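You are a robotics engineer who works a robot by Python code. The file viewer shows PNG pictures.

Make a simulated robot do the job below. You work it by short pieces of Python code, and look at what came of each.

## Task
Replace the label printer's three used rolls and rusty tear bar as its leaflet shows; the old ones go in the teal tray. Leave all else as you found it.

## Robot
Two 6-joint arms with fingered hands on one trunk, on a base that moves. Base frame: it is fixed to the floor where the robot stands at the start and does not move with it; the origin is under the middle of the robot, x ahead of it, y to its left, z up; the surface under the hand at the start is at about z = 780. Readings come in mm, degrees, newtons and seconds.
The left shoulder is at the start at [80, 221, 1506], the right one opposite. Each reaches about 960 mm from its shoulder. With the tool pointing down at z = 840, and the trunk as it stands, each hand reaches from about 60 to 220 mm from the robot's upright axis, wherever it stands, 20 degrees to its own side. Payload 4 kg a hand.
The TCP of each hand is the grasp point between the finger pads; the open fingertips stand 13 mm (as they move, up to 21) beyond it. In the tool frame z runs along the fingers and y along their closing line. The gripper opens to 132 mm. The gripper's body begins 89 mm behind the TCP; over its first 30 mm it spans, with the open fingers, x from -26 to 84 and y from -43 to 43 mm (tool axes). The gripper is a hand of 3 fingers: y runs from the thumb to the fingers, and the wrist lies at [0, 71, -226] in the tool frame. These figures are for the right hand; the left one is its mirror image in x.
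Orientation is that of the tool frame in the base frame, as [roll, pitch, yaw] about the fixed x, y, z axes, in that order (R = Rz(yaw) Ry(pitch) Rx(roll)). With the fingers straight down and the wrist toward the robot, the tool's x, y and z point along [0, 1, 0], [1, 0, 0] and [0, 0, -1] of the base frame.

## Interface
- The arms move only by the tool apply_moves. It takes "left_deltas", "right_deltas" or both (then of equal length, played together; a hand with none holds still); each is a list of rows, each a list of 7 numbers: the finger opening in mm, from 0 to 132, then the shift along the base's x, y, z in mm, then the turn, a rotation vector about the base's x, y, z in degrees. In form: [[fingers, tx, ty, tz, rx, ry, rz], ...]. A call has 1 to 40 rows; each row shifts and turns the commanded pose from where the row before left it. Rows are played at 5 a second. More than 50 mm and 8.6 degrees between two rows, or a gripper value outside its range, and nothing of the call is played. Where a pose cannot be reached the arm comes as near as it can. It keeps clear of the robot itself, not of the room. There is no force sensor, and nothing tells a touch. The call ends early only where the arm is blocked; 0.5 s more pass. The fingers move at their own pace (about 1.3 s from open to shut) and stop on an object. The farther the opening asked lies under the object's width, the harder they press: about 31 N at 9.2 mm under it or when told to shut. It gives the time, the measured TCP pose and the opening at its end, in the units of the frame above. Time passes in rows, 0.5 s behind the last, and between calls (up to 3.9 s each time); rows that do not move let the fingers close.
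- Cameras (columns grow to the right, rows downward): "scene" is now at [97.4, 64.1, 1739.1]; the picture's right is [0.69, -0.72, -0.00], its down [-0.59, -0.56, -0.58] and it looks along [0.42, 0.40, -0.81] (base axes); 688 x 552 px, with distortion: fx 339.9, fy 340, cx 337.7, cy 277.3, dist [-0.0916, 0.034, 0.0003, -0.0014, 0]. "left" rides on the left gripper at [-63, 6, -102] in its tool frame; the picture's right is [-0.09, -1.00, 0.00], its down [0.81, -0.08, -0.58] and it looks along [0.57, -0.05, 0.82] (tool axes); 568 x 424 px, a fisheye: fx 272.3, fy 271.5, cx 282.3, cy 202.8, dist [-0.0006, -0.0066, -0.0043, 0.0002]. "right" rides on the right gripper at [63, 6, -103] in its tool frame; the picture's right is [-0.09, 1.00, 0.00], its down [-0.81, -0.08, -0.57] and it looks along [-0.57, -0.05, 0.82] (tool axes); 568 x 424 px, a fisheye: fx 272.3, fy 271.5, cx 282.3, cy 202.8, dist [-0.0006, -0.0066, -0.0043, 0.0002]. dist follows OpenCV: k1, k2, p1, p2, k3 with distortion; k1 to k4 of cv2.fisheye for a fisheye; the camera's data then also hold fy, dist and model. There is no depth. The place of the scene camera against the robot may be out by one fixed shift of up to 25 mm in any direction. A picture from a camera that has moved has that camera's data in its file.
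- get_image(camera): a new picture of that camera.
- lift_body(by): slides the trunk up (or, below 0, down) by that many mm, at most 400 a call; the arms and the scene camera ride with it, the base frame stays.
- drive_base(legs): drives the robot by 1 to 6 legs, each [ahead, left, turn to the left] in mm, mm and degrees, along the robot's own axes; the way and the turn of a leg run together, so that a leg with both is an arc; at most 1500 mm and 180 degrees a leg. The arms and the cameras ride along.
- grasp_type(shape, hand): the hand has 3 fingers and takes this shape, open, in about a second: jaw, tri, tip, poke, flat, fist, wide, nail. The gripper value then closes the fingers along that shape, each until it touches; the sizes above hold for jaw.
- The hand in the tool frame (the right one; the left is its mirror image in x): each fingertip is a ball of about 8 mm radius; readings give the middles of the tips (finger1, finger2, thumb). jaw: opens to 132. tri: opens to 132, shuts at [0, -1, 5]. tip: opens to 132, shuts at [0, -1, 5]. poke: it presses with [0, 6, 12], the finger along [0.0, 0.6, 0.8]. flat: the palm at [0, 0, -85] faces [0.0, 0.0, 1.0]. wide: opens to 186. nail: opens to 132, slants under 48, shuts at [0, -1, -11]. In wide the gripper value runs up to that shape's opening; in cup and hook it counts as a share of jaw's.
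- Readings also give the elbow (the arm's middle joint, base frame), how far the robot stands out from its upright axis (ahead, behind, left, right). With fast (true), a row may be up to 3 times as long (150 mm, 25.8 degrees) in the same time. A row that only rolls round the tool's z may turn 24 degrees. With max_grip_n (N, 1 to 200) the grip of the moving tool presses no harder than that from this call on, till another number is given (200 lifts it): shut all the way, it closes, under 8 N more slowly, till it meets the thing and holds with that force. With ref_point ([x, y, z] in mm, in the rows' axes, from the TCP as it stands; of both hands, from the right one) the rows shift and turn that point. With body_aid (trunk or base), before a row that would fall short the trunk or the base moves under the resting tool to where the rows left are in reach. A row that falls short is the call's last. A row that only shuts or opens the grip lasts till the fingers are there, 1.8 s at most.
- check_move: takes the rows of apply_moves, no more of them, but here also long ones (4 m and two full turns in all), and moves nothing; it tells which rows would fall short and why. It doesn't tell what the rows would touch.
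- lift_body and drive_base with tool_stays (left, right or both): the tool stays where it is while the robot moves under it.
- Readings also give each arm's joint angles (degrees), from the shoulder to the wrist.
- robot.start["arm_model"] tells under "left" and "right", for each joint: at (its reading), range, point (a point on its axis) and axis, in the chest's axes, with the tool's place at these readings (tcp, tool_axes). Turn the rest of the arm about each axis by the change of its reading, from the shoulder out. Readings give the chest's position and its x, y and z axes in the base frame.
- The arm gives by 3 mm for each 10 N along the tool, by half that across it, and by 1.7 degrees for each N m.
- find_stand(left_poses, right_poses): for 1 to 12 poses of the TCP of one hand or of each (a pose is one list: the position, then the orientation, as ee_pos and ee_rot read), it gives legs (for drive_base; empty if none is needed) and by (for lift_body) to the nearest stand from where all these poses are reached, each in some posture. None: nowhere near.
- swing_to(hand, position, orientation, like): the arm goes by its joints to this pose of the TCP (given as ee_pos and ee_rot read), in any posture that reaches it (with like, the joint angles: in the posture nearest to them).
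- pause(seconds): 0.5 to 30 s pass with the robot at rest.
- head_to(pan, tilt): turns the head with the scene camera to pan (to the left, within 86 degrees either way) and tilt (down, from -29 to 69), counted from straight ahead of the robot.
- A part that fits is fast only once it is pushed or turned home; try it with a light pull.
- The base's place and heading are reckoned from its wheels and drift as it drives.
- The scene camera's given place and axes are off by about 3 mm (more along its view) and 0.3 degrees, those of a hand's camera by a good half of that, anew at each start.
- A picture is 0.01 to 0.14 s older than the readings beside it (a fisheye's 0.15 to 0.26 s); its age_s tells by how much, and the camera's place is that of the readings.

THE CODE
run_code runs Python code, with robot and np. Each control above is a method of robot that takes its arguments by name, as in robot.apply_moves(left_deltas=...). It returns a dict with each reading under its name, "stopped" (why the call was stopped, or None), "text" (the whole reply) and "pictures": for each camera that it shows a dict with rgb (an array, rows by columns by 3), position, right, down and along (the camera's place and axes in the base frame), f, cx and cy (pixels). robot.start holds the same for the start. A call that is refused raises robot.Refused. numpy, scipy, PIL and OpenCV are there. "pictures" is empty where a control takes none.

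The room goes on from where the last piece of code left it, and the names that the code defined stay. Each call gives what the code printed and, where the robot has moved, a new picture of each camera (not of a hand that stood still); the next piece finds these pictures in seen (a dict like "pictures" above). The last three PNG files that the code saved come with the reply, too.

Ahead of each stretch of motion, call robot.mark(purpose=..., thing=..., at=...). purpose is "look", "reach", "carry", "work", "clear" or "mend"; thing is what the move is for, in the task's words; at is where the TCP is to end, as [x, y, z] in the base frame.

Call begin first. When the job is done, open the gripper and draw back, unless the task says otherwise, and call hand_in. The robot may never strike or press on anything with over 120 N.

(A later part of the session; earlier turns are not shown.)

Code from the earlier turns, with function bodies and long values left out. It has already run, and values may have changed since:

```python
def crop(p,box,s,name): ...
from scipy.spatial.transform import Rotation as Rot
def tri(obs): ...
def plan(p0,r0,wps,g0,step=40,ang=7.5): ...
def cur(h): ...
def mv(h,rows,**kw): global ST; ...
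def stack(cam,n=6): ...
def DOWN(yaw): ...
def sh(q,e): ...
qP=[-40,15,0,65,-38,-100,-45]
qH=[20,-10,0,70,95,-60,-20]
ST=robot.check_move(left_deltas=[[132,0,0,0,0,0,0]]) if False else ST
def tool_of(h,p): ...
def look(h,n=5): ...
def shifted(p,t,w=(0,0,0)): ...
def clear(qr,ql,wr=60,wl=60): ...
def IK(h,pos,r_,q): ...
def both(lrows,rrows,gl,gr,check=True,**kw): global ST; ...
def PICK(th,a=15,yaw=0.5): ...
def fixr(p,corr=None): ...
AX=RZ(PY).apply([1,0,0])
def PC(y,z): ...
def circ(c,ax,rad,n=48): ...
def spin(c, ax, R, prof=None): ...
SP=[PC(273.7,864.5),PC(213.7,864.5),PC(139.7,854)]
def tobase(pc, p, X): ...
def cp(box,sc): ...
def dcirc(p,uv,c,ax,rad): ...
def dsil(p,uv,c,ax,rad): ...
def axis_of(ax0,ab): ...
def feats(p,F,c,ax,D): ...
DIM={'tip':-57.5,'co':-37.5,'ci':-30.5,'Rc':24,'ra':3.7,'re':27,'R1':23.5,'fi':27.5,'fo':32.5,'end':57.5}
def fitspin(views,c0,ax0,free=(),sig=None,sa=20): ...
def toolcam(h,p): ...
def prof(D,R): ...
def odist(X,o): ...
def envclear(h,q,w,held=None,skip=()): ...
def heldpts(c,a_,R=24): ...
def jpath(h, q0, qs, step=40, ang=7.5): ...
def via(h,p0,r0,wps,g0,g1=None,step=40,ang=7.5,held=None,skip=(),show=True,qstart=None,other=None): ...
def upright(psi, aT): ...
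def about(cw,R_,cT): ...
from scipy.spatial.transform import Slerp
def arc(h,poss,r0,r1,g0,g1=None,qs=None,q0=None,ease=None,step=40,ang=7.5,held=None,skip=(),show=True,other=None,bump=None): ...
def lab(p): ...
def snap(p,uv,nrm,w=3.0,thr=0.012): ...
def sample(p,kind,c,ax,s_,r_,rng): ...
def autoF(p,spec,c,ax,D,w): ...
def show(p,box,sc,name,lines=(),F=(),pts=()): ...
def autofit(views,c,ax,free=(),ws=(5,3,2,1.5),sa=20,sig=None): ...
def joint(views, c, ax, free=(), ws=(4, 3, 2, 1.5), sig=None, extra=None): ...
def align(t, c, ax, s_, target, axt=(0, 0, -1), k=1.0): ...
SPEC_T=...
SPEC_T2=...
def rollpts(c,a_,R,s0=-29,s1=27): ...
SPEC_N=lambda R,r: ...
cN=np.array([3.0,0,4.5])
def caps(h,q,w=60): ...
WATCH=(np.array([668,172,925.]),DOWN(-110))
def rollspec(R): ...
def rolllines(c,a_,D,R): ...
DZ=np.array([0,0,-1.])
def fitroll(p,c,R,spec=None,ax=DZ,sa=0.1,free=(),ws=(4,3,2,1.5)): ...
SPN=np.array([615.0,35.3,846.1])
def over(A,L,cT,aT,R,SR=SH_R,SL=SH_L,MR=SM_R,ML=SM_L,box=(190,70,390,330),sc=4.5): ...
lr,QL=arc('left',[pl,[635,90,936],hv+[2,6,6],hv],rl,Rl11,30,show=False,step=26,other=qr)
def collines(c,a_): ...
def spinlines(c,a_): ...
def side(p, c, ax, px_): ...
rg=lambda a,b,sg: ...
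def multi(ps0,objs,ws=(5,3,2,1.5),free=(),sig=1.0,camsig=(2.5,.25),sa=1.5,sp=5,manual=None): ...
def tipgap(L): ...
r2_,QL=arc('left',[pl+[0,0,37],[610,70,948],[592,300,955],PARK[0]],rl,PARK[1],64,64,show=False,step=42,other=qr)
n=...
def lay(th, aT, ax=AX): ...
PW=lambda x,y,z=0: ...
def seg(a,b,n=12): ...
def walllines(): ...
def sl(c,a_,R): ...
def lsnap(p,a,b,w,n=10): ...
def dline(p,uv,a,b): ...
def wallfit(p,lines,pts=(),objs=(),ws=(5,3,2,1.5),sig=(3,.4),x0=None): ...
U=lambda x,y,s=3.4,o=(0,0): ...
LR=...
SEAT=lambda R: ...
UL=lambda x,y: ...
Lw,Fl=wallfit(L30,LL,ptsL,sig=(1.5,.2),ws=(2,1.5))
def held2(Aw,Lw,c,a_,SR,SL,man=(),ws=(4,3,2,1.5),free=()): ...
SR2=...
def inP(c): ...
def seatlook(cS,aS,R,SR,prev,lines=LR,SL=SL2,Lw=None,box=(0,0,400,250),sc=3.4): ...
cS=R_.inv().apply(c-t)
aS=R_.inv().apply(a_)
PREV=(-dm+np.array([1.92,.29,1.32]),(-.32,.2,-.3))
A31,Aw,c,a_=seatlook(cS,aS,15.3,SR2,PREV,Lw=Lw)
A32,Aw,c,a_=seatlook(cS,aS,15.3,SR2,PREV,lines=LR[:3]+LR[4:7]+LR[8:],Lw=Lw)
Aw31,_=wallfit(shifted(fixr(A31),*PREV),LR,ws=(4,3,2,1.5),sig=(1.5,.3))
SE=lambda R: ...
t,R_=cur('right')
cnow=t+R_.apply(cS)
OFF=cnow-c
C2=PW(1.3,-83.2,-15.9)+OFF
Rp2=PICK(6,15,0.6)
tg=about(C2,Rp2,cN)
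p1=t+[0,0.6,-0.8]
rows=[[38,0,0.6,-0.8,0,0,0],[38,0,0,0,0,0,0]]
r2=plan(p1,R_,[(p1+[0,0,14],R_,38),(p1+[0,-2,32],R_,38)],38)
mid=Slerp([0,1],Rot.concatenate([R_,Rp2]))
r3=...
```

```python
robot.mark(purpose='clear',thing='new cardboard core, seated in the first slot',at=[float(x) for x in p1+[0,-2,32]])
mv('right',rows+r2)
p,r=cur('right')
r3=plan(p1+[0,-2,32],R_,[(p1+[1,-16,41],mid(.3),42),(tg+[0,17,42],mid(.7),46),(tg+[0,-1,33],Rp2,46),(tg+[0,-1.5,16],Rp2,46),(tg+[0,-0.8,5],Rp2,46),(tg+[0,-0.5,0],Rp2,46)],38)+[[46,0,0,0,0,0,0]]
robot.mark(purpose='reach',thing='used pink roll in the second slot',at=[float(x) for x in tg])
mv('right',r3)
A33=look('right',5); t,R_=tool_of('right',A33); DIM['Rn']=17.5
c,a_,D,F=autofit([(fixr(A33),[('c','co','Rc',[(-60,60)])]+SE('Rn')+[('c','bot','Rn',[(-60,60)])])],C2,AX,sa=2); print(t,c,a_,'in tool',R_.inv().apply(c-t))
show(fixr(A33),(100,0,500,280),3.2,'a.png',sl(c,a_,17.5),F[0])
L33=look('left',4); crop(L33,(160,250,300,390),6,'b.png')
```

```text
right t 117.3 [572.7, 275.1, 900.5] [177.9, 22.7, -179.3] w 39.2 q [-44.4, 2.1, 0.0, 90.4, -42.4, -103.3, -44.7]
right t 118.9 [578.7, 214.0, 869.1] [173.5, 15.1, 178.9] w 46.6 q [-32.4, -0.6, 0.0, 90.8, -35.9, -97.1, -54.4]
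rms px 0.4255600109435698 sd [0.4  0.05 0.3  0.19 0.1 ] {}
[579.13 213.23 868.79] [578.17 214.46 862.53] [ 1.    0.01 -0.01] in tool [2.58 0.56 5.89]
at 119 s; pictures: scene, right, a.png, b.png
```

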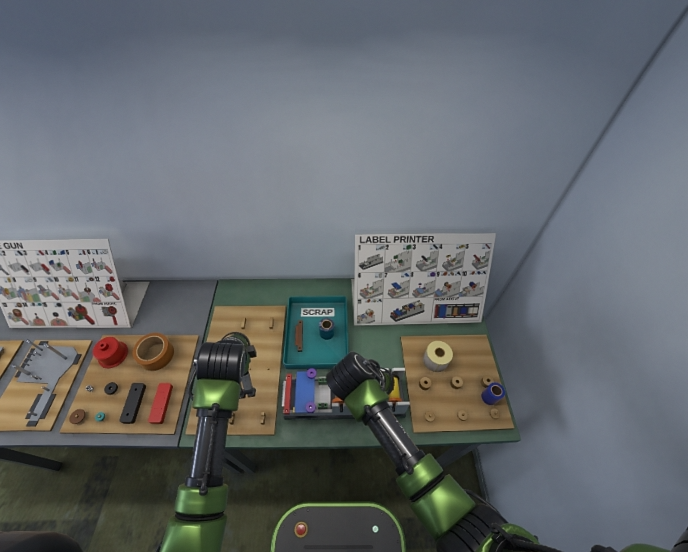

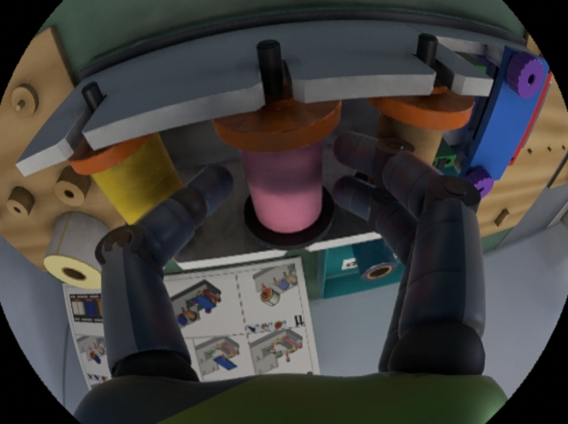

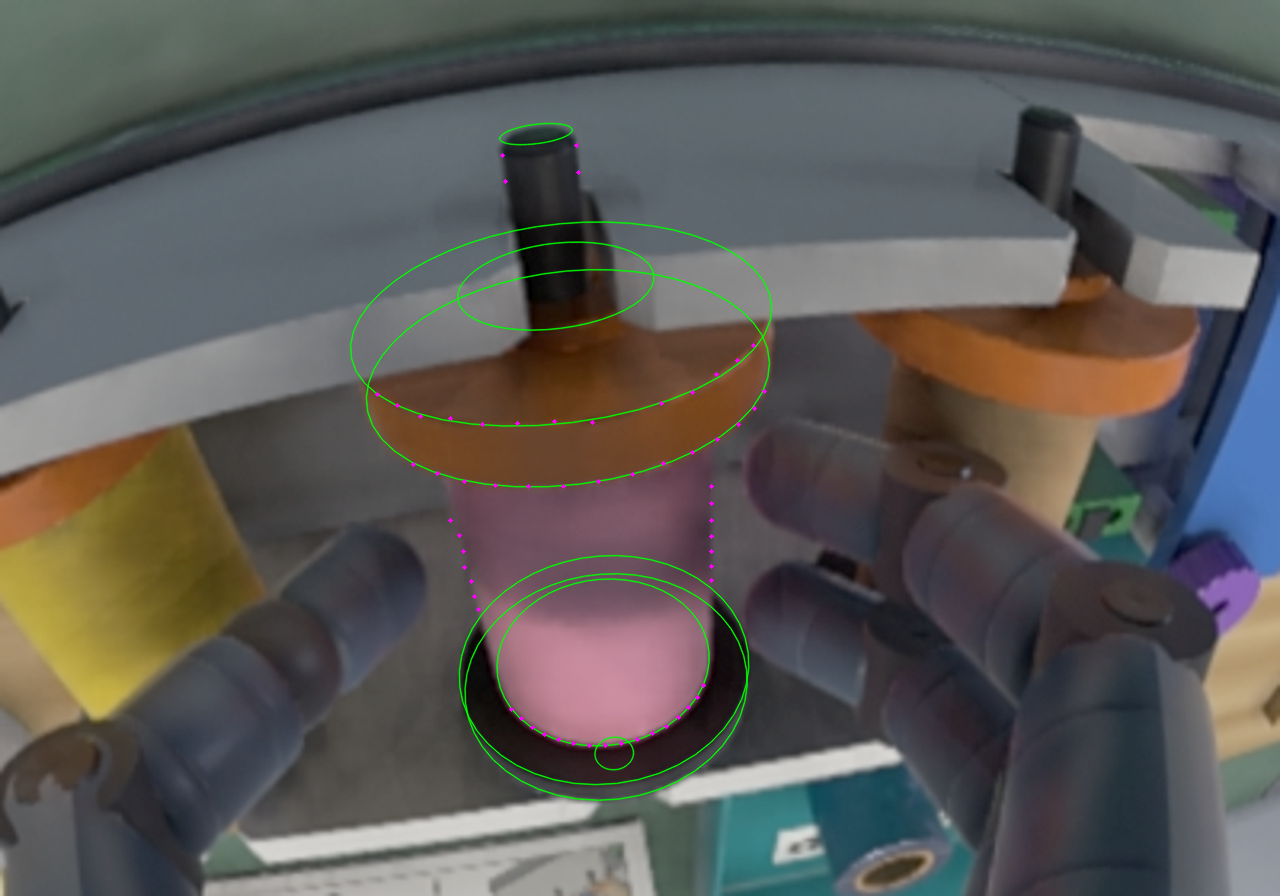

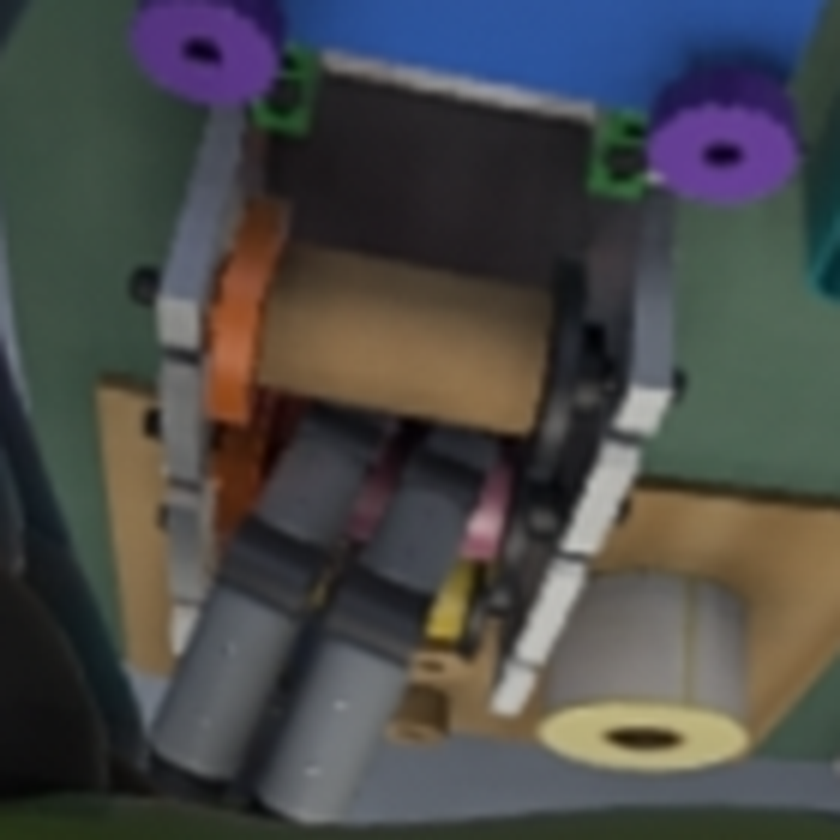

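```python
robot.mark(purpose='reach',thing='used pink roll in the second slot',at=[578.5,214.5,868.2])
mv('right',[[38,0,0.5,-0.9,0,0,0],[20,0,0,0,0,0,0],[20,0,0,0,0,0,0]],max_grip_n=25)
p,r=cur('right')
robot.mark(purpose='carry',thing='spindle with the used pink roll, out of the second slot',at=[float(x) for x in p+[0,0,50]])
mv('right',[[20,0,0,4,0,0,0],[20,0,0,8,0,0,0],[20,0,0,12,0,0,0],[20,0,0,14,0,0,0],[20,0,0,12,0,0,0]])
A34=look('right',5); t,R_=tool_of('right',A34); DIM['Rn']=17.5
c,a_,D,F=autofit([(fixr(A34),SR2)],t+R_.apply([2.6,0,5]),AX,sa=3); cS=R_.inv().apply(c-t); aS=R_.inv().apply(a_); print(t,c,a_,'in tool',cS,aS)
show(fixr(A34),(100,0,500,280),3.2,'a.png',sl(c,a_,17.5),F[0])
```

```text
right t 120.3 [578.3, 216.5, 869.2] [173.5, 15.2, 178.8] w 32.4 q [-32.6, -0.5, 0.0, 90.5, -35.9, -97.1, -54.1]
right t 121.8 [577.5, 215.6, 917.8] [173.6, 15.1, 178.8] w 32.1 q [-32.7, -0.9, 0.0, 99.1, -36.8, -103.8, -59.0]
rms px 0.5039735948375815 sd [0.07 0.05 0.08 0.07 0.07] {}
[578.56 216.39 918.12] [578.37 216.89 913.73] [ 1.    0.   -0.05] in tool [1.34 0.03 4.21] [-0.95 -0.01  0.31]
at 122 s; pictures: scene, right, a.png
```

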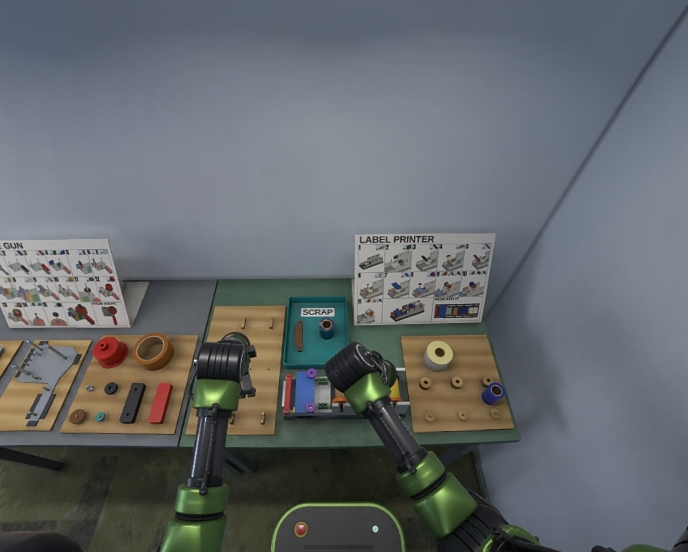

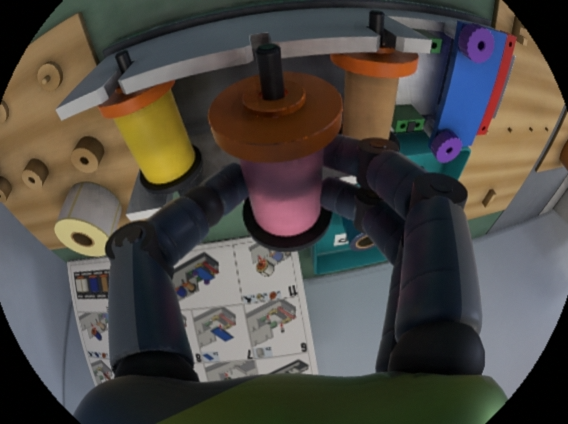

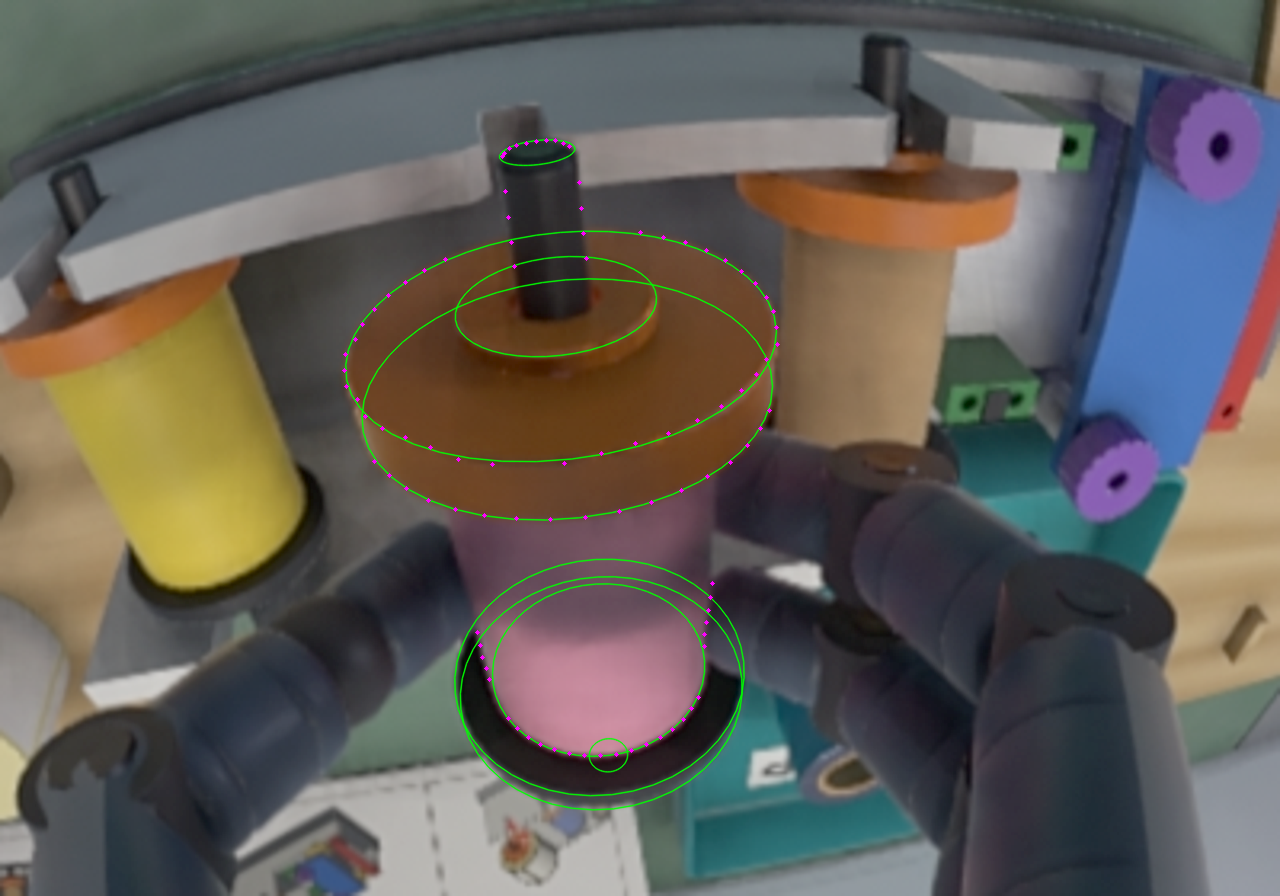

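```python
p0,r0=cur('right'); Ru=upright(10,aS); tg=about(SPN+[0,0,30],Ru,cS); hp=heldpts(cS,aS,17.5); print(tg)
rr,Qr=arc('right',[p0,[584,190,944],[596,130,952],[607,58,940],tg+[0,3,30],tg],r0,Ru,20,qs=(qP,qH),bump=[0,0,0,0,0,12,0],held=hp,ease=([0,0.1,0.72,0.9,1],[0,0.06,0.95,1,1]))
pl,rl=cur('left'); print(WATCH,pl)
lr,Ql=arc('left',[pl,[620,380,975],[660,230,965],WATCH],rl,DOWN(-110),64,66,step=28,show=False)
n=len(rr); pad=n-len(lr); QL=[np.array(ST['left_joint angles'])]*pad+Ql
print([clear(a,b)[0] for a,b in zip(Qr,QL)])
```

```text
[610.64  34.56 876.11]
[582. 200. 938.] [-27, -2, 0, 104, -31, -105, -61] (18, 'held', 'printer') 
[584. 190. 944.] [-22, -3, 0, 107, -24, -104, -61] (24, 'held', 'printer') 
[586. 182. 946.] [-17, -4, 0, 108, -18, -103, -60] (25, 'held', 'printer') 
[588. 174. 948.] [-13, -5, 0, 109, -12, -103, -58] (26, 'held', 'printer') 
[589. 167. 949.] [-8, -6, 0, 109, -7, -102, -56] (26, 'held', 'printer') 
[590. 160. 950.] [-5, -7, 0, 109, -1, -101, -54] (27, 'held', 'printer') 
[592. 154. 951.] [-1, -7, 0, 109, 4, -100, -51] (27, 'held', 'printer') 
[593. 148. 951.] [2, -8, 0, 109, 9, -100, -48] (27, 'held', 'printer') 
[594. 142. 952.] [5, -9, 0, 108, 14, -99, -45] (26, 'held', 'printer') 
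[595. 137. 952.] [8, -10, 0, 108, 19, -98, -41] (25, 'held', 'printer') 
[596. 132. 952.] [10, -11, 0, 107, 23, -97, -38] (24, 'held', 'printer') 
[597. 126. 952.] [12, -12, 0, 106, 28, -96, -34] (23, 'held', 'printer') 
[597. 121. 952.] [14, -12, 0, 106, 32, -95, -30] (22, 'held', 'printer') 
[598. 115. 951.] [16, -13, 0, 105, 36, -93, -27] (21, 'held', 'printer') 
[599. 110. 951.] [18, -14, 0, 104, 41, -92, -23] (20, 'held', 'printer') 
[600. 103. 950.] [20, -15, 0, 103, 45, -91, -20] (19, 'held', 'printer') 
[601.  97. 950.] [21, -15, 0, 102, 49, -89, -17] (19, 'held', 'printer') 
[602.  90. 949.] [23, -16, 0, 101, 54, -88, -13] (18, 'held', 'printer') 
[603.  83. 947.] [25, -17, 0, 99, 58, -86, -11] (18, 'held', 'printer') 
[604.  76. 946.] [26, -17, 0, 98, 63, -84, -8] (18, 'held', 'printer') 
[606.  67. 943.] [27, -17, 0, 96, 68, -82, -6] (20, 'held', 'printer') 
[607.  56. 939.] [29, -17, 0, 94, 73, -81, -4] (24, 'held', 'printer') 
[610.  40. 915.] [31, -15, 0, 86, 78, -79, -6] (26, 'thm', 'printer') 
[611.  35. 876.] [32, -12, 0, 76, 80, -78, -13] (10, 'thb', 'printer') 
right 24 rows; ik err 0.0 env (10, 'thb', 'printer') arms  j6 105 j7 61
(array([668., 172., 925.]), Rotation.from_matrix(array([[-0.34, -0.94, -0.  ],
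                            [-0.94,  0.34,  0.  ],
                            [ 0.  ,  0.  , -1.  ]]))) [581.  505.5 945.8]
Traceback (most recent call last):
  File "code107", line 4, in <module>
    lr,Ql=arc('left',[pl,[620,380,975],[660,230,965],WATCH],rl,DOWN(-110),64,66,step=28,show=False)
          ~~~^^^^^^^^^^^^^^^^^^^^^^^^^^^^^^^^^^^^^^^^^^^^^^^^^^^^^^^^^^^^^^^^^^^^^^^^^^^^^^^^^^^^^^
  File "code54", line 4, in arc
    ch=tuple(ST['chest position']); Pp=np.array(poss,float); d=np.r_[0,np.cumsum(np.linalg.norm(np.diff(Pp,axis=0),axis=1))]; d/=d[-1]
                                       ~~~~~~~~^^^^^^^^^^^^
ValueError: setting an array element with a sequence. The requested array has an inhomogeneous shape after 1 dimensions. The detected shape was (4,) + inhomogeneous part.
at 122 s; pictures: none, as the robot has not moved
```

```python
lr,Ql=arc('left',[pl,[620,380,975],[660,230,965],WATCH[0]],rl,WATCH[1],64,66,step=28,show=False)
n=len(rr); pad=n-len(lr); QL=[np.array(ST['left_joint angles'])]*pad+Ql
print(pad,[clear(a,b)[0] for a,b in zip(Qr,QL)])
```

```text
left 13 rows; ik err 0.0 env (23, 'f1a', 'printer') arms  j6 70 j7 166
11 [(147, 'wrist', 'wrist'), (180, 'wrist', 'wrist'), (210, 'wrist', 'wrist'), (237, 'wrist', 'wrist'), (262, 'wrist', 'wrist'), (281, 'f1m', 'link'), (291, 'f1a', 'f2b'), (301, 'f1a', 'f2b'), (308, 'cam', 'wrist'), (312, 'cam', 'wrist'), (314, 'cam', 'wrist'), (298, 'cam', 'wrist'), (284, 'cam', 'wrist'), (269, 'cam', 'wrist'), (251, 'tha', 'f2a'), (228, 'tha', 'f2a'), (206, 'tha', 'f2a'), (184, 'tha', 'f2a'), (163, 'tha', 'f2a'), (143, 'tha', 'f2a'), (124, 'tha', 'f2a'), (108, 'tha', 'f2a'), (101, 'thm', 'f2a'), (94, 'thm', 'f2a')]
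at 122 s; pictures: none, as the robot has not moved
```

```python
robot.mark(purpose='carry',thing='spindle with the used pink roll, to the stand',at=[float(x) for x in tg])
Z=lambda g,n=1: [[float(g),0,0,0,0,0,0]]*n
both(Z(64,pad)+lr+Z(66),rr+Z(20),66,20)
A35=look('right',5); L35=look('left',5)
t,R_=tool_of('right',A35); DIM['Rn']=17.5
SLs=[('c','co','Rc',[(-150,150)]),('c','ci','Rc',[(-65,65)]),('c','tip','ra',[(100,260)]),('s',0,'ra',[(1,-55,-44),(-1,-55,-44)]),('s',0,'Rn',[(1,-22,-10),(-1,-22,-10)]),('c','fo','Rc',[(-60,-20),(20,60)]),('c','end','ra',[(-50,50)]),('s',0,'ra',[(1,52,55),(-1,52,55)])]
c,a_,D,ps,Fs=joint([(fixr(A35),SR2),(L35,SLs)],t+R_.apply(cS),R_.apply(aS),ws=(5,3,2,1.5)); print(t,c,np.degrees(a_[:2]),'end',c+a_*56.2)
H1=np.array([614.3,35,806]); hl=[circ(H1,DZ,4.7),circ(H1,DZ,15.5)]
show(ps[0],(190,20,390,330),3.6,'a.png',sl(c,a_,17.5)+hl,Fs[0]); show(ps[1],(195,195,335,385),6,'b.png',sl(c,a_,17.5)+hl,Fs[1])
```

```text
left t 127.4 [667.3, 170.7, 923.0] [180.0, -0.1, -110.0] w 65.3 q [-37.2, 19.0, 0.0, 74.9, -13.3, -55.9, -159.0]
right t 127.4 [610.2, 31.2, 877.2] [179.2, -72.3, 10.9] w 32.1 q [32.4, -12.0, 0.0, 75.9, 80.1, -78.7, -13.1]
rms [0.39, 0.24] {} cam [ 2.05  2.24 -0.11  0.08 -0.31  0.01]
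[611.83  31.77 876.7 ] [616.62  32.92 876.33] [2.1  0.84] end [618.68  33.74 820.18]
at 128 s; pictures: scene, right, left, a.png, b.png
```

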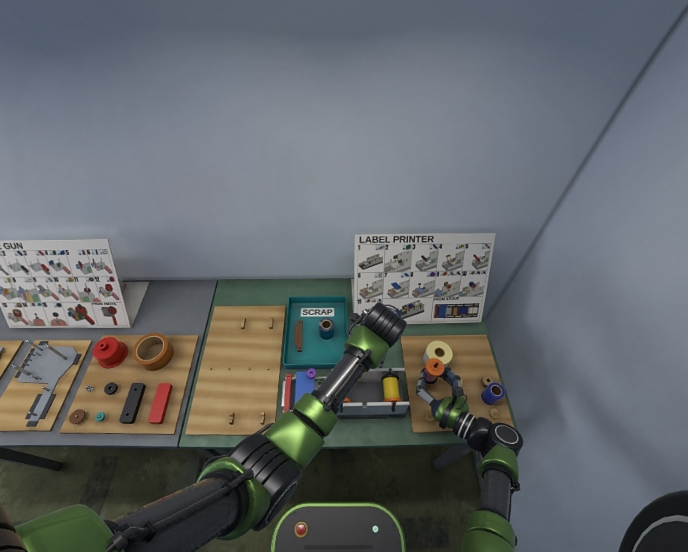

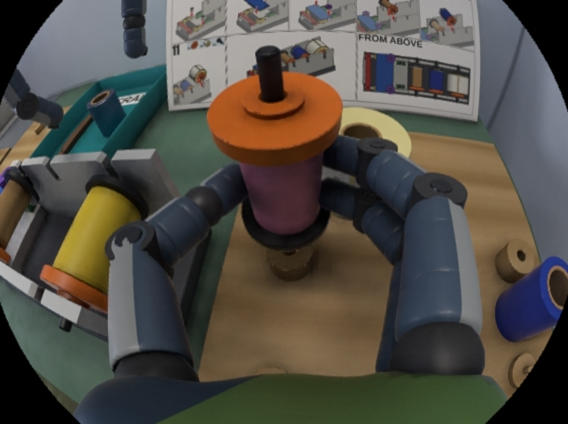

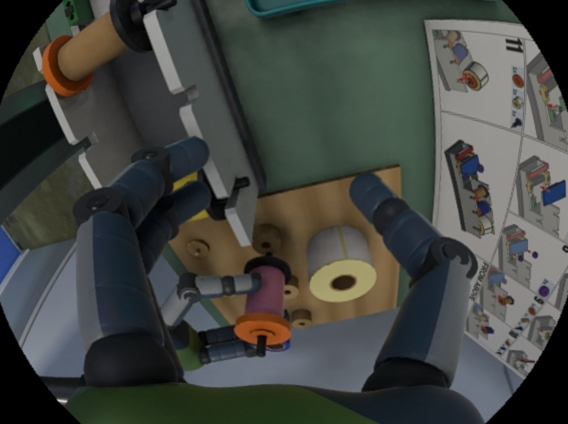

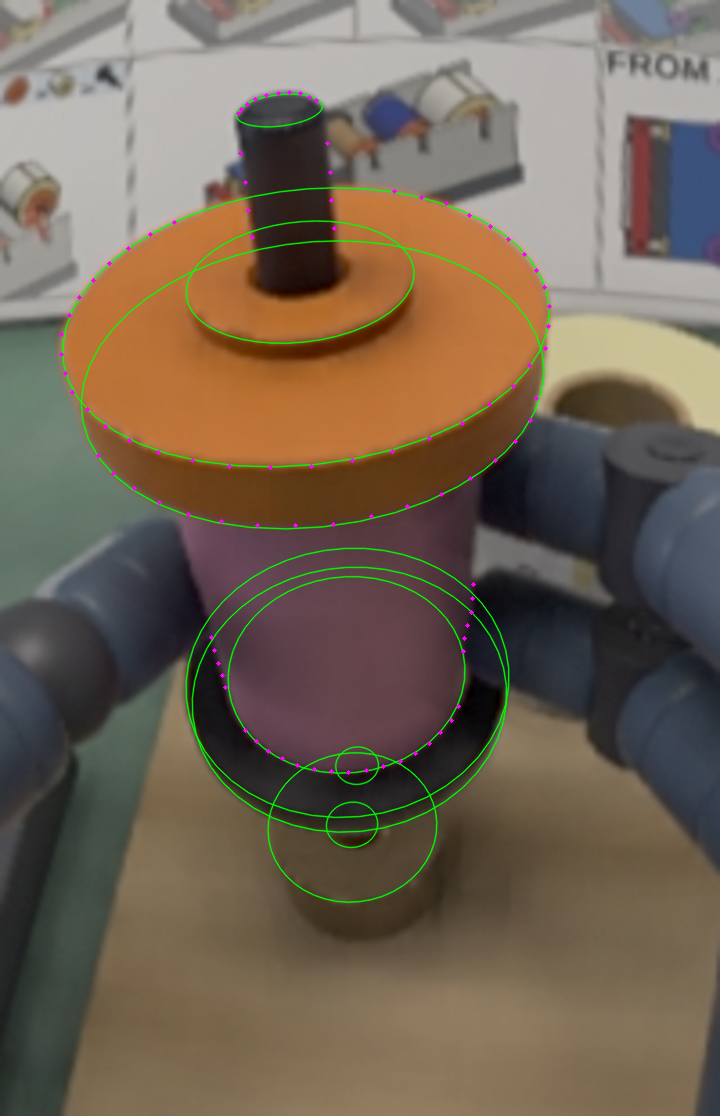

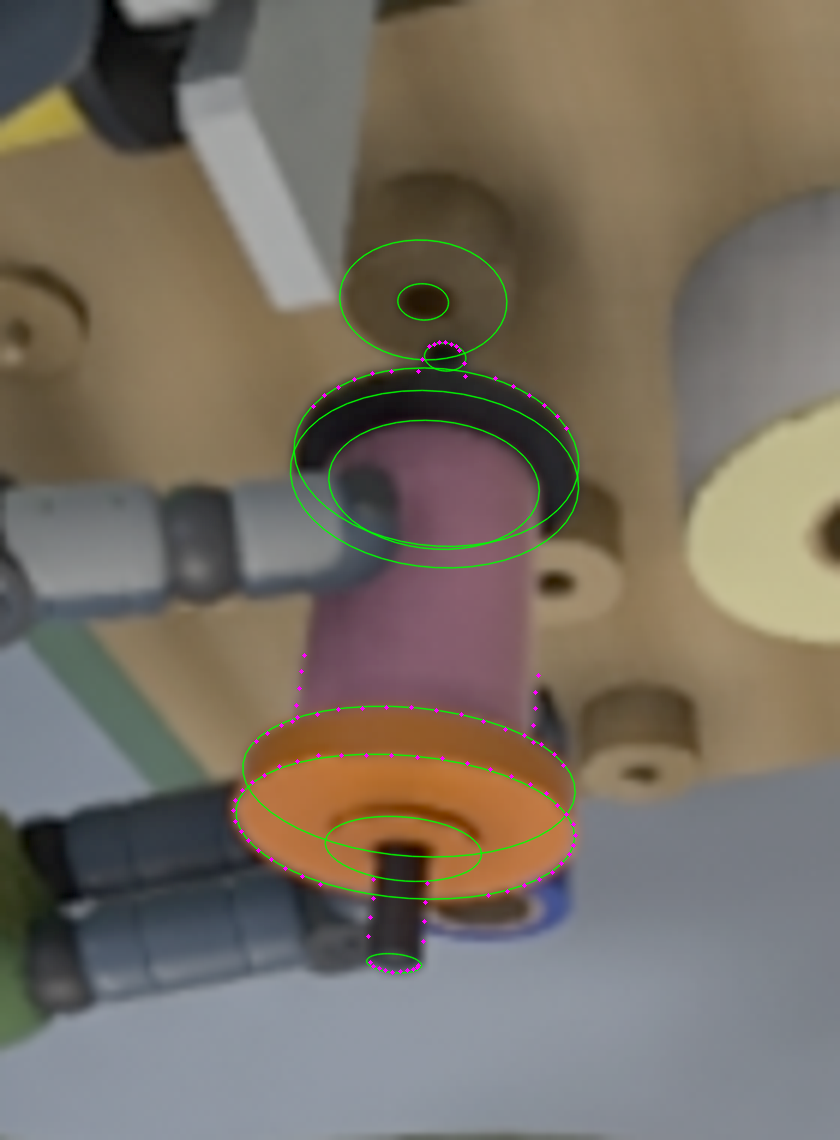

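```python
Hh,e=tri([(ps[0],np.array(U(357,830,3.6,(190,20)))),(ps[1],np.array(U(425,301,6,(195,195))))]); print(Hh,e)
d,rv=align(t,c,a_,56.2,[614.3,34.6,810.5]); print(d,rv)
robot.mark(purpose='carry',thing='spindle with the used pink roll, into the stand',at=[float(x) for x in t+d+[0,0,-20.5]])
mv('right',[[20,*map(float,d*[.6,.6,.5]),*map(float,rv*.6)],[20,*map(float,d*[.4,.4,.5]),*map(float,rv*.4)]]+Z(20))
CAM=np.array([2.05,2.24,-0.11,0.08,-0.31,0.01]); cS=R_.inv().apply(c-t); aS=R_.inv().apply(a_)
Lfix=ps[1]
def relook(Lfix):
    L=dict(Lfix); L['rgb']=stack('left',5)['rgb']; L.pop('_lab',None); return L
A36=look('right',5); L36=relook(Lfix); t,R_=tool_of('right',A36)
SLt=[s for s in SLs if s[1]!='end' and s[3][0]!=(1,52,55)]
c,a_,D,ps,Fs=joint([(L36,SLs),(fixr(A36),SR2)],t+R_.apply(cS),R_.apply(aS),ws=(4,3,2,1.5)); print(t,c,np.degrees(a_[:2]),'end',c+a_*56.2)
hl=[circ(Hh,DZ,4.7),circ(Hh,DZ,15.5)]
show(ps[1],(190,20,390,330),3.6,'a.png',sl(c,a_,17.5)+hl,Fs[1]); show(ps[0],(225,205,315,295),10,'b.png',sl(c,a_,17.5)+hl,Fs[0])
```

```text
[614.13  33.9  804.51] [array([ 0.2, -0.3]), array([-0.2, -0.1])]
[-2.31  1.69 -9.44] [-0.84  2.1   0.  ]
right t 128.4 [609.1, 34.5, 866.5] [178.1, -69.9, 12.0] w 31.7 q [31.5, -12.0, 0.0, 75.7, 78.6, -77.5, -11.6]
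rms [0.34, 0.38] {} cam [ 1.99 -0.97  0.91 -0.03  0.12 -0.01]
[608.71  34.75 866.16] [615.37  35.23 866.31] [-0.08 -0.07] end [615.29  35.17 810.11]
at 128 s; pictures: scene, right, a.png, b.png
```

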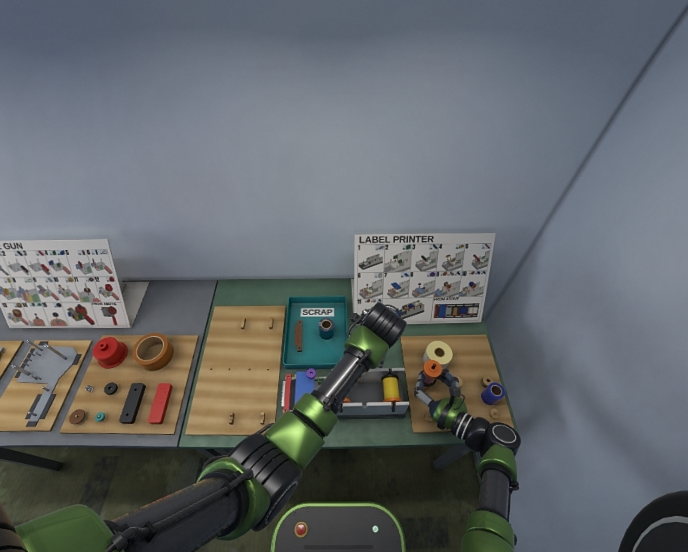

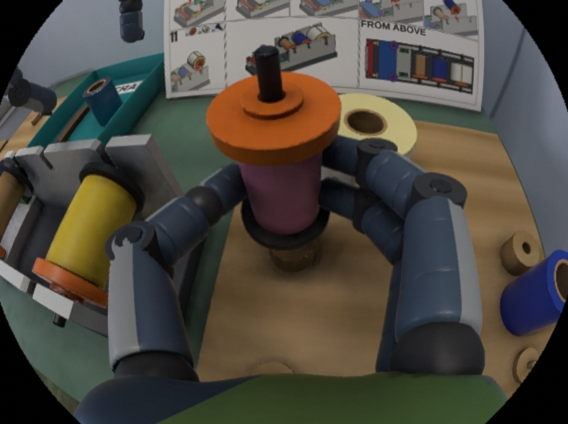

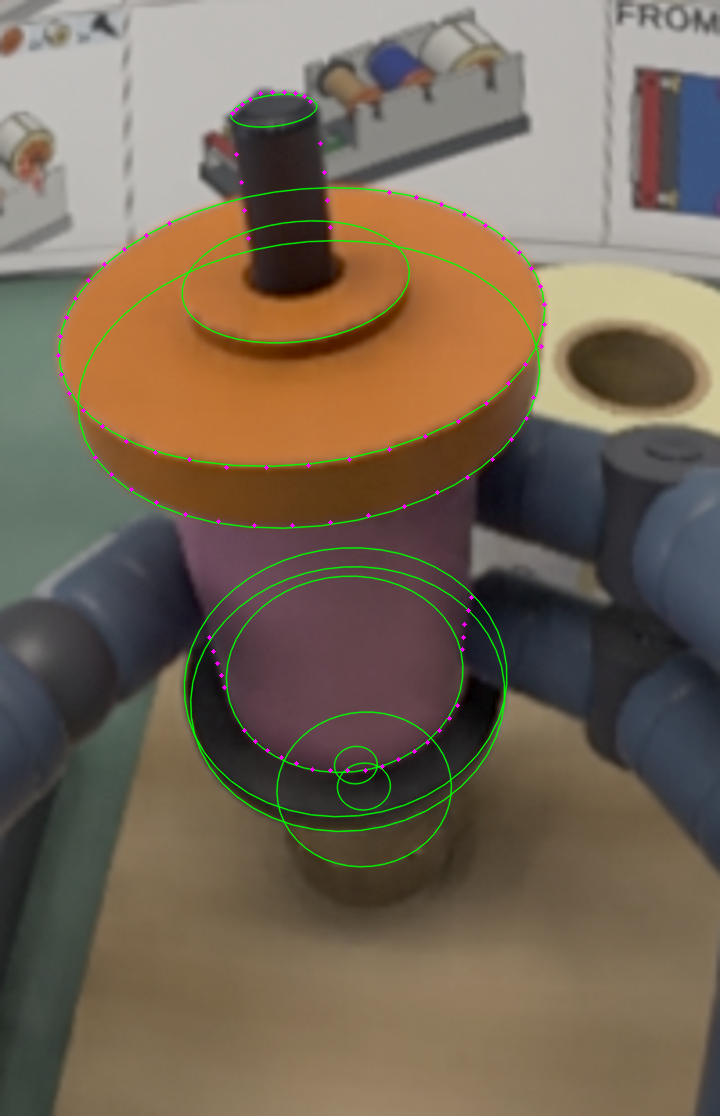

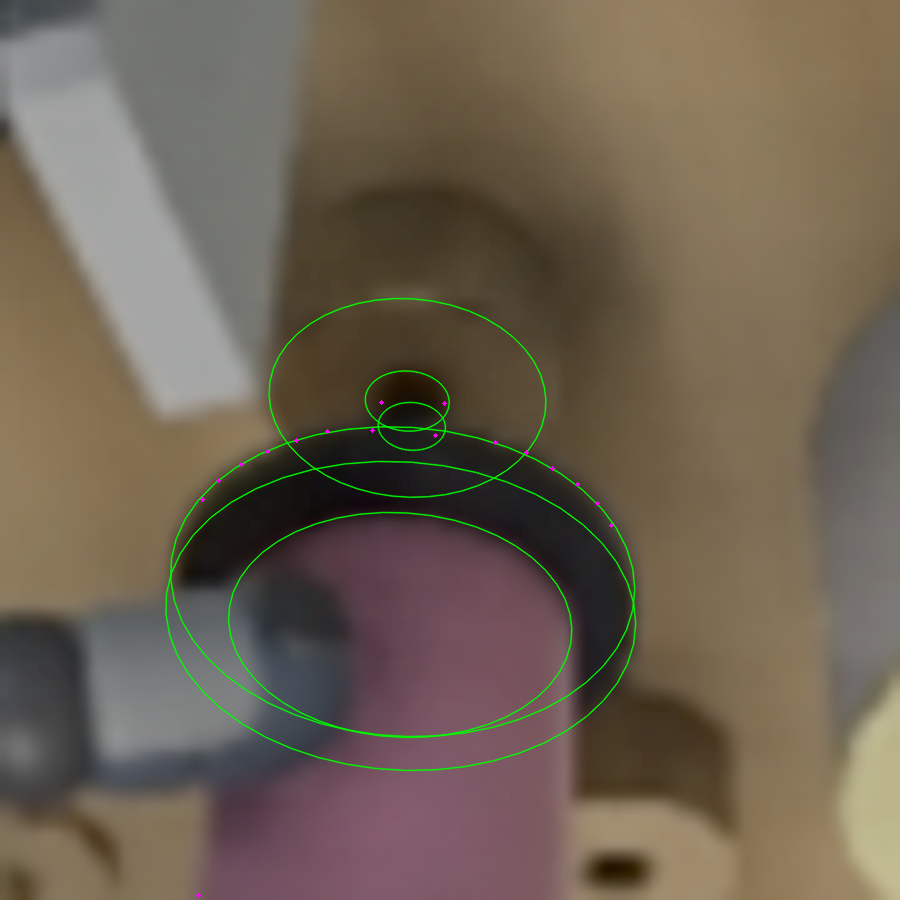

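```python
mv('right',[[20,-0.8,-0.6,-2,0,0,0],[20,0,0,-3,0,0,0],[20,0,0,-5,0,0,0],[20,0,0,-6,0,0,0],[20,0,0,-4.2,0,0,0]]+Z(20))
A37=look('right',5); L37=relook(Lfix); t,R_=tool_of('right',A37)
c,a_,D,ps,Fs=joint([(L37,SLt),(fixr(A37),SR2)],[614.5,34.6,846],DZ,ws=(4,3,2,1.5)); print(t,c,np.degrees(a_[:2]),'end',c+a_*56.2)
q=fixr(A37); cb=tobase(ps[1],A37,c); print('in tool',R_.inv().apply(cb-t),cS)
show(ps[0],(195,195,335,385),6,'b.png',sl(c,a_,17.5)+hl,Fs[0])
pl,rl=cur('left'); qr=np.array(ST['right_joint angles'])
lr,Ql=arc('left',[pl,[645,110,945],[620,48,935],[613.5,34,912]],rl,DOWN(-126),66,66,step=30,other=qr,skip=('printer',))
```

```text
right t 129.9 [606.6, 33.7, 847.2] [178.1, -69.9, 12.0] w 31.7 q [31.7, -10.0, 0.0, 69.8, 79.4, -76.9, -15.5]
rms [0.37, 0.44] {} cam [ 0.69  0.82 -0.42 -0.49 -0.01 -0.01]
[608.47  32.93 846.59] [614.11  34.45 845.37] [ 0.19 -0.47] end [614.29  33.99 789.17]
in tool [ 1.14 -0.62  5.03] [ 1.16 -0.28  4.8 ]
[659. 147. 936.] [-39, 20, 0, 75, -13, -57, -160] (128, 'tha', 'label') (95, 'thm', 'f2a')
[650. 123. 944.] [-42, 21, 0, 75, -12, -58, -160] (115, 'tha', 'label') (85, 'thm', 'f2a')
[640.  97. 945.] [-44, 23, 0, 72, -12, -57, -161] (101, 'tha', 'label') (73, 'thm', 'f2a')
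[630.  72. 942.] [-47, 25, 0, 69, -12, -56, -160] (90, 'tha', 'label') (58, 'cam', 'f2m')
[620.  47. 935.] [-49, 27, 0, 65, -12, -53, -161] (80, 'tha', 'label') (34, 'cam', 'f2m')
[614.  34. 912.] [-50, 28, 0, 58, -12, -48, -161] (57, 'tha', 'label') (21, 'cam', 'f2m')
left 6 rows; ik err 0.0 env (57, 'tha', 'label') arms (21, 'cam', 'f2m') j6 58 j7 161
at 130 s; pictures: scene, right, b.png
```

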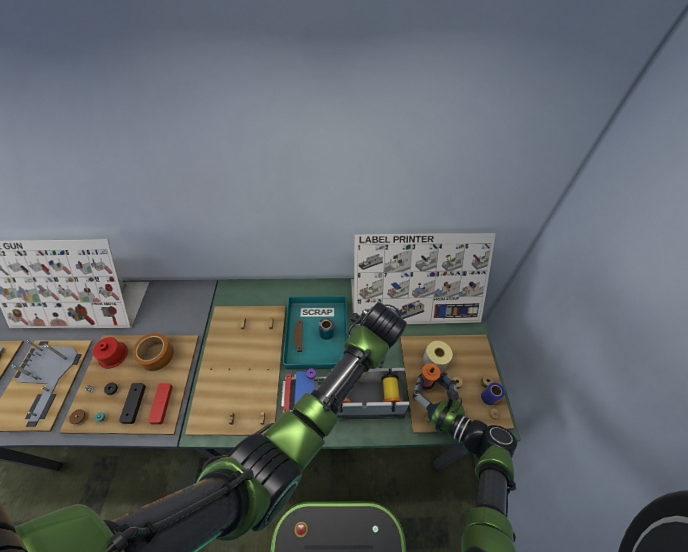

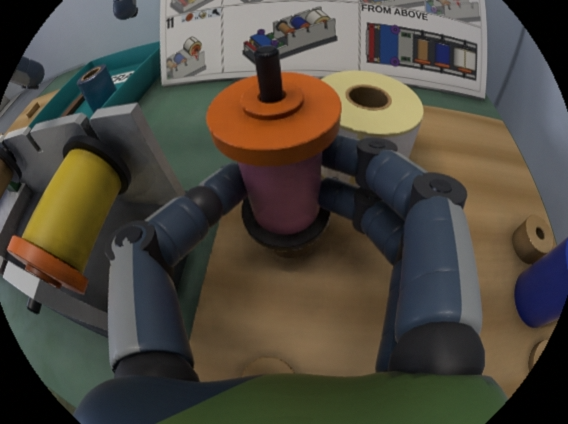

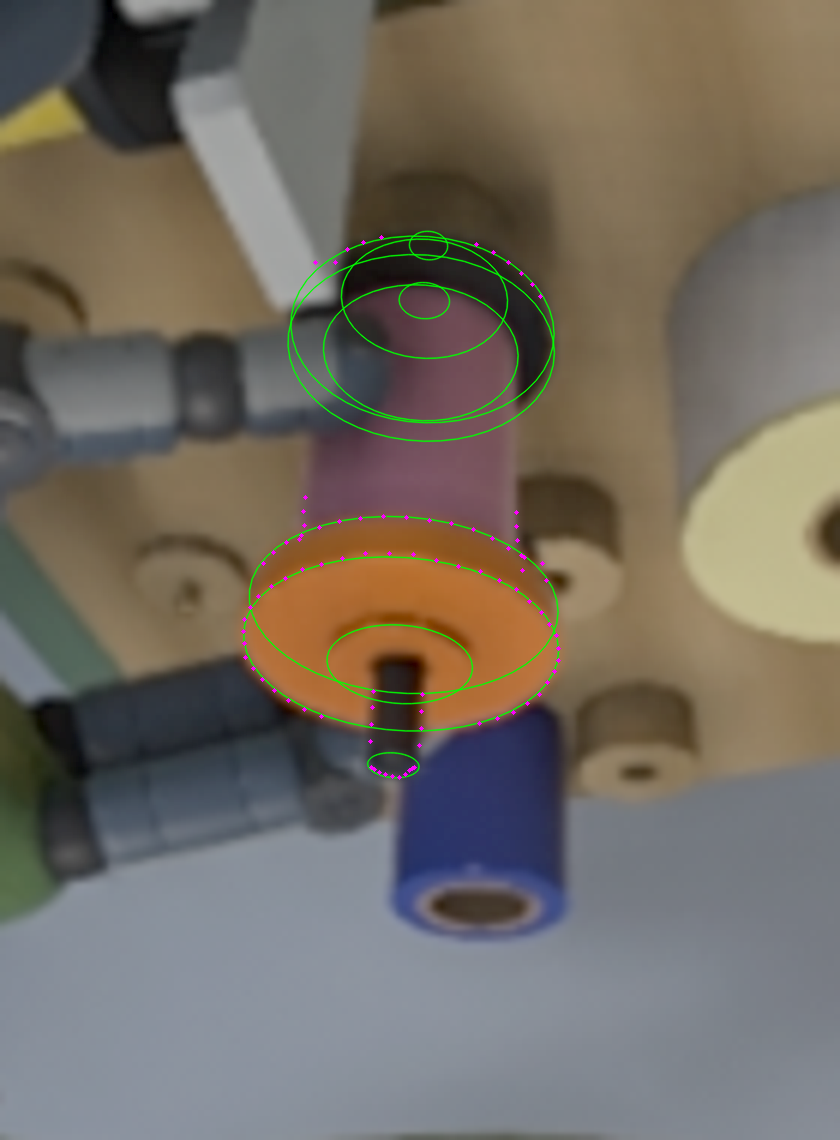

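```python
qg,e=IK('left',[614,34,885.6],DOWN(-126),Ql[-1]); print(clear(qr,qg,32,60), clear(qr,qg,32,46))
robot.mark(purpose='reach',thing='orange collar of the second spindle',at=[614,34,885.6])
mv('left',lr+Z(66))
L38=look('left',5); tl,Rl=tool_of('left',L38)
cl,al,D,F=autofit([(L38,SPEC_T)],[613,33.5,846],DZ,sa=0.5,ws=(6,4,2,1.5)); print(tl,cl,al,'collar mid',cl+al*-34.4,'in tool',Rl.inv().apply(cl+al*-34.4-tl))
show(L38,(150,100,420,370),3.6,'b.png',sl(cl,al,17.5),F[0])
```

```text
[(10, 'thm', 'f1a'), (12, 'tha', 'f1a'), (14, 'thm', 'f2a')] [(12, 'thm', 'f1a'), (14, 'f1a', 'tha'), (14, 'tha', 'f1a')]
left t 132.4 [611.8, 34.9, 912.9] [179.9, -0.3, -126.0] w 65.3 q [-49.9, 28.3, 0.0, 58.9, -11.7, -48.7, -161.2]
rms px 0.300779793615313 sd [0.18 0.2  0.24 0.22 0.23] {}
[612.32  35.01 914.1 ] [610.99  34.79 847.09] [-0.01 -0.01 -1.  ] collar mid [611.17  35.03 881.49] in tool [ 0.54  0.8  32.61]
at 132 s; pictures: scene, left, b.png
```

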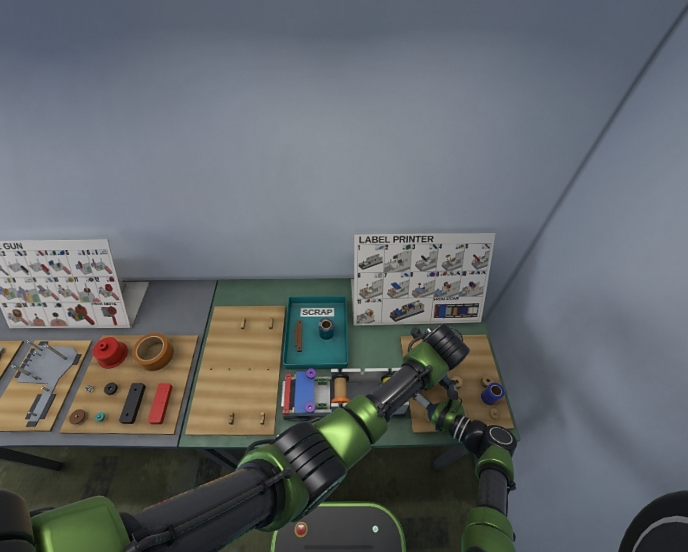

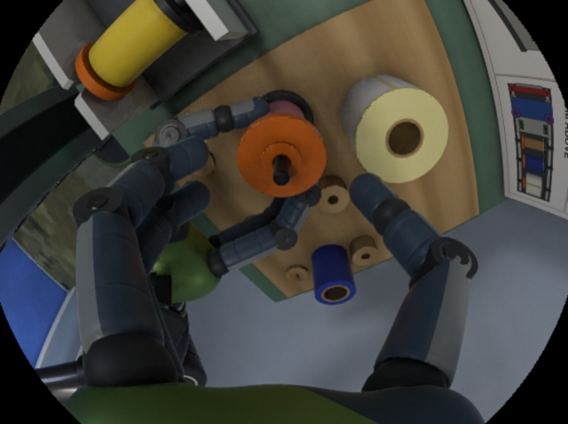

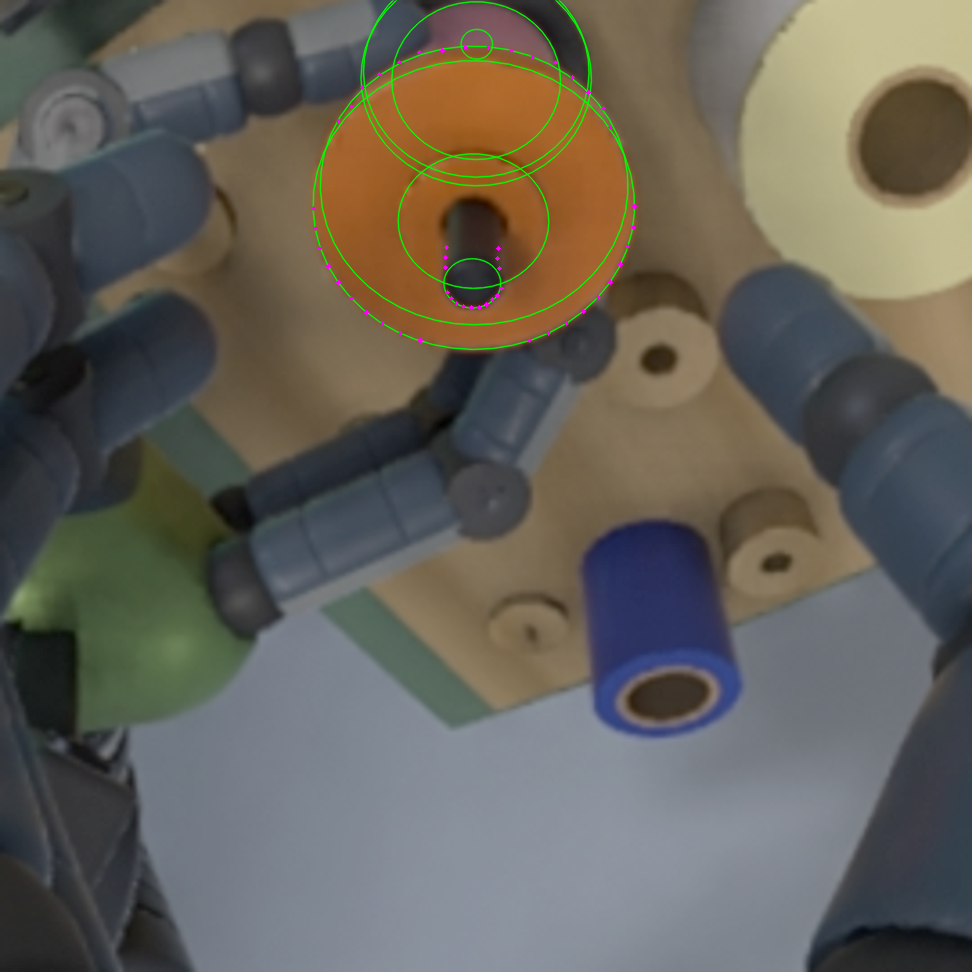

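```python
mv('left',[[62,0,0,-12,0,0,0],[60,0,0,-10,0,0,0],[60,0,0,-6,0,0,0]]+Z(30,2),max_grip_n=22)
L39=look('left',5); tl,Rl=tool_of('left',L39)
cl,al,D,F=autofit([(L39,SPEC_T2)],tl+Rl.apply([0.5,0.8,4.6+34.4]),DZ,sa=0.5,ws=(5,3,2,1.5)); print(tl,cl,al,'collar mid',cl+al*-34.4,'in tool',Rl.inv().apply(cl+al*-34.4-tl))
show(L39,(150,100,420,370),3.6,'b.png',sl(cl,al,17.5),F[0])
```

```text
left t 134.4 [614.3, 35.4, 883.8] [179.9, -0.3, -126.0] w 40.8 q [-49.8, 29.9, 0.0, 51.5, -12.9, -42.9, -159.6]
rms px 0.354932729952099 sd [0.19 0.2  0.19 0.23 0.24] {}
[614.25  34.21 885.01] [611.14  33.55 847.48] [ 0.01 -0.02 -1.  ] collar mid [610.7   34.18 881.88] in tool [2.11 2.84 3.15]
at 134 s; pictures: scene, left, b.png
```

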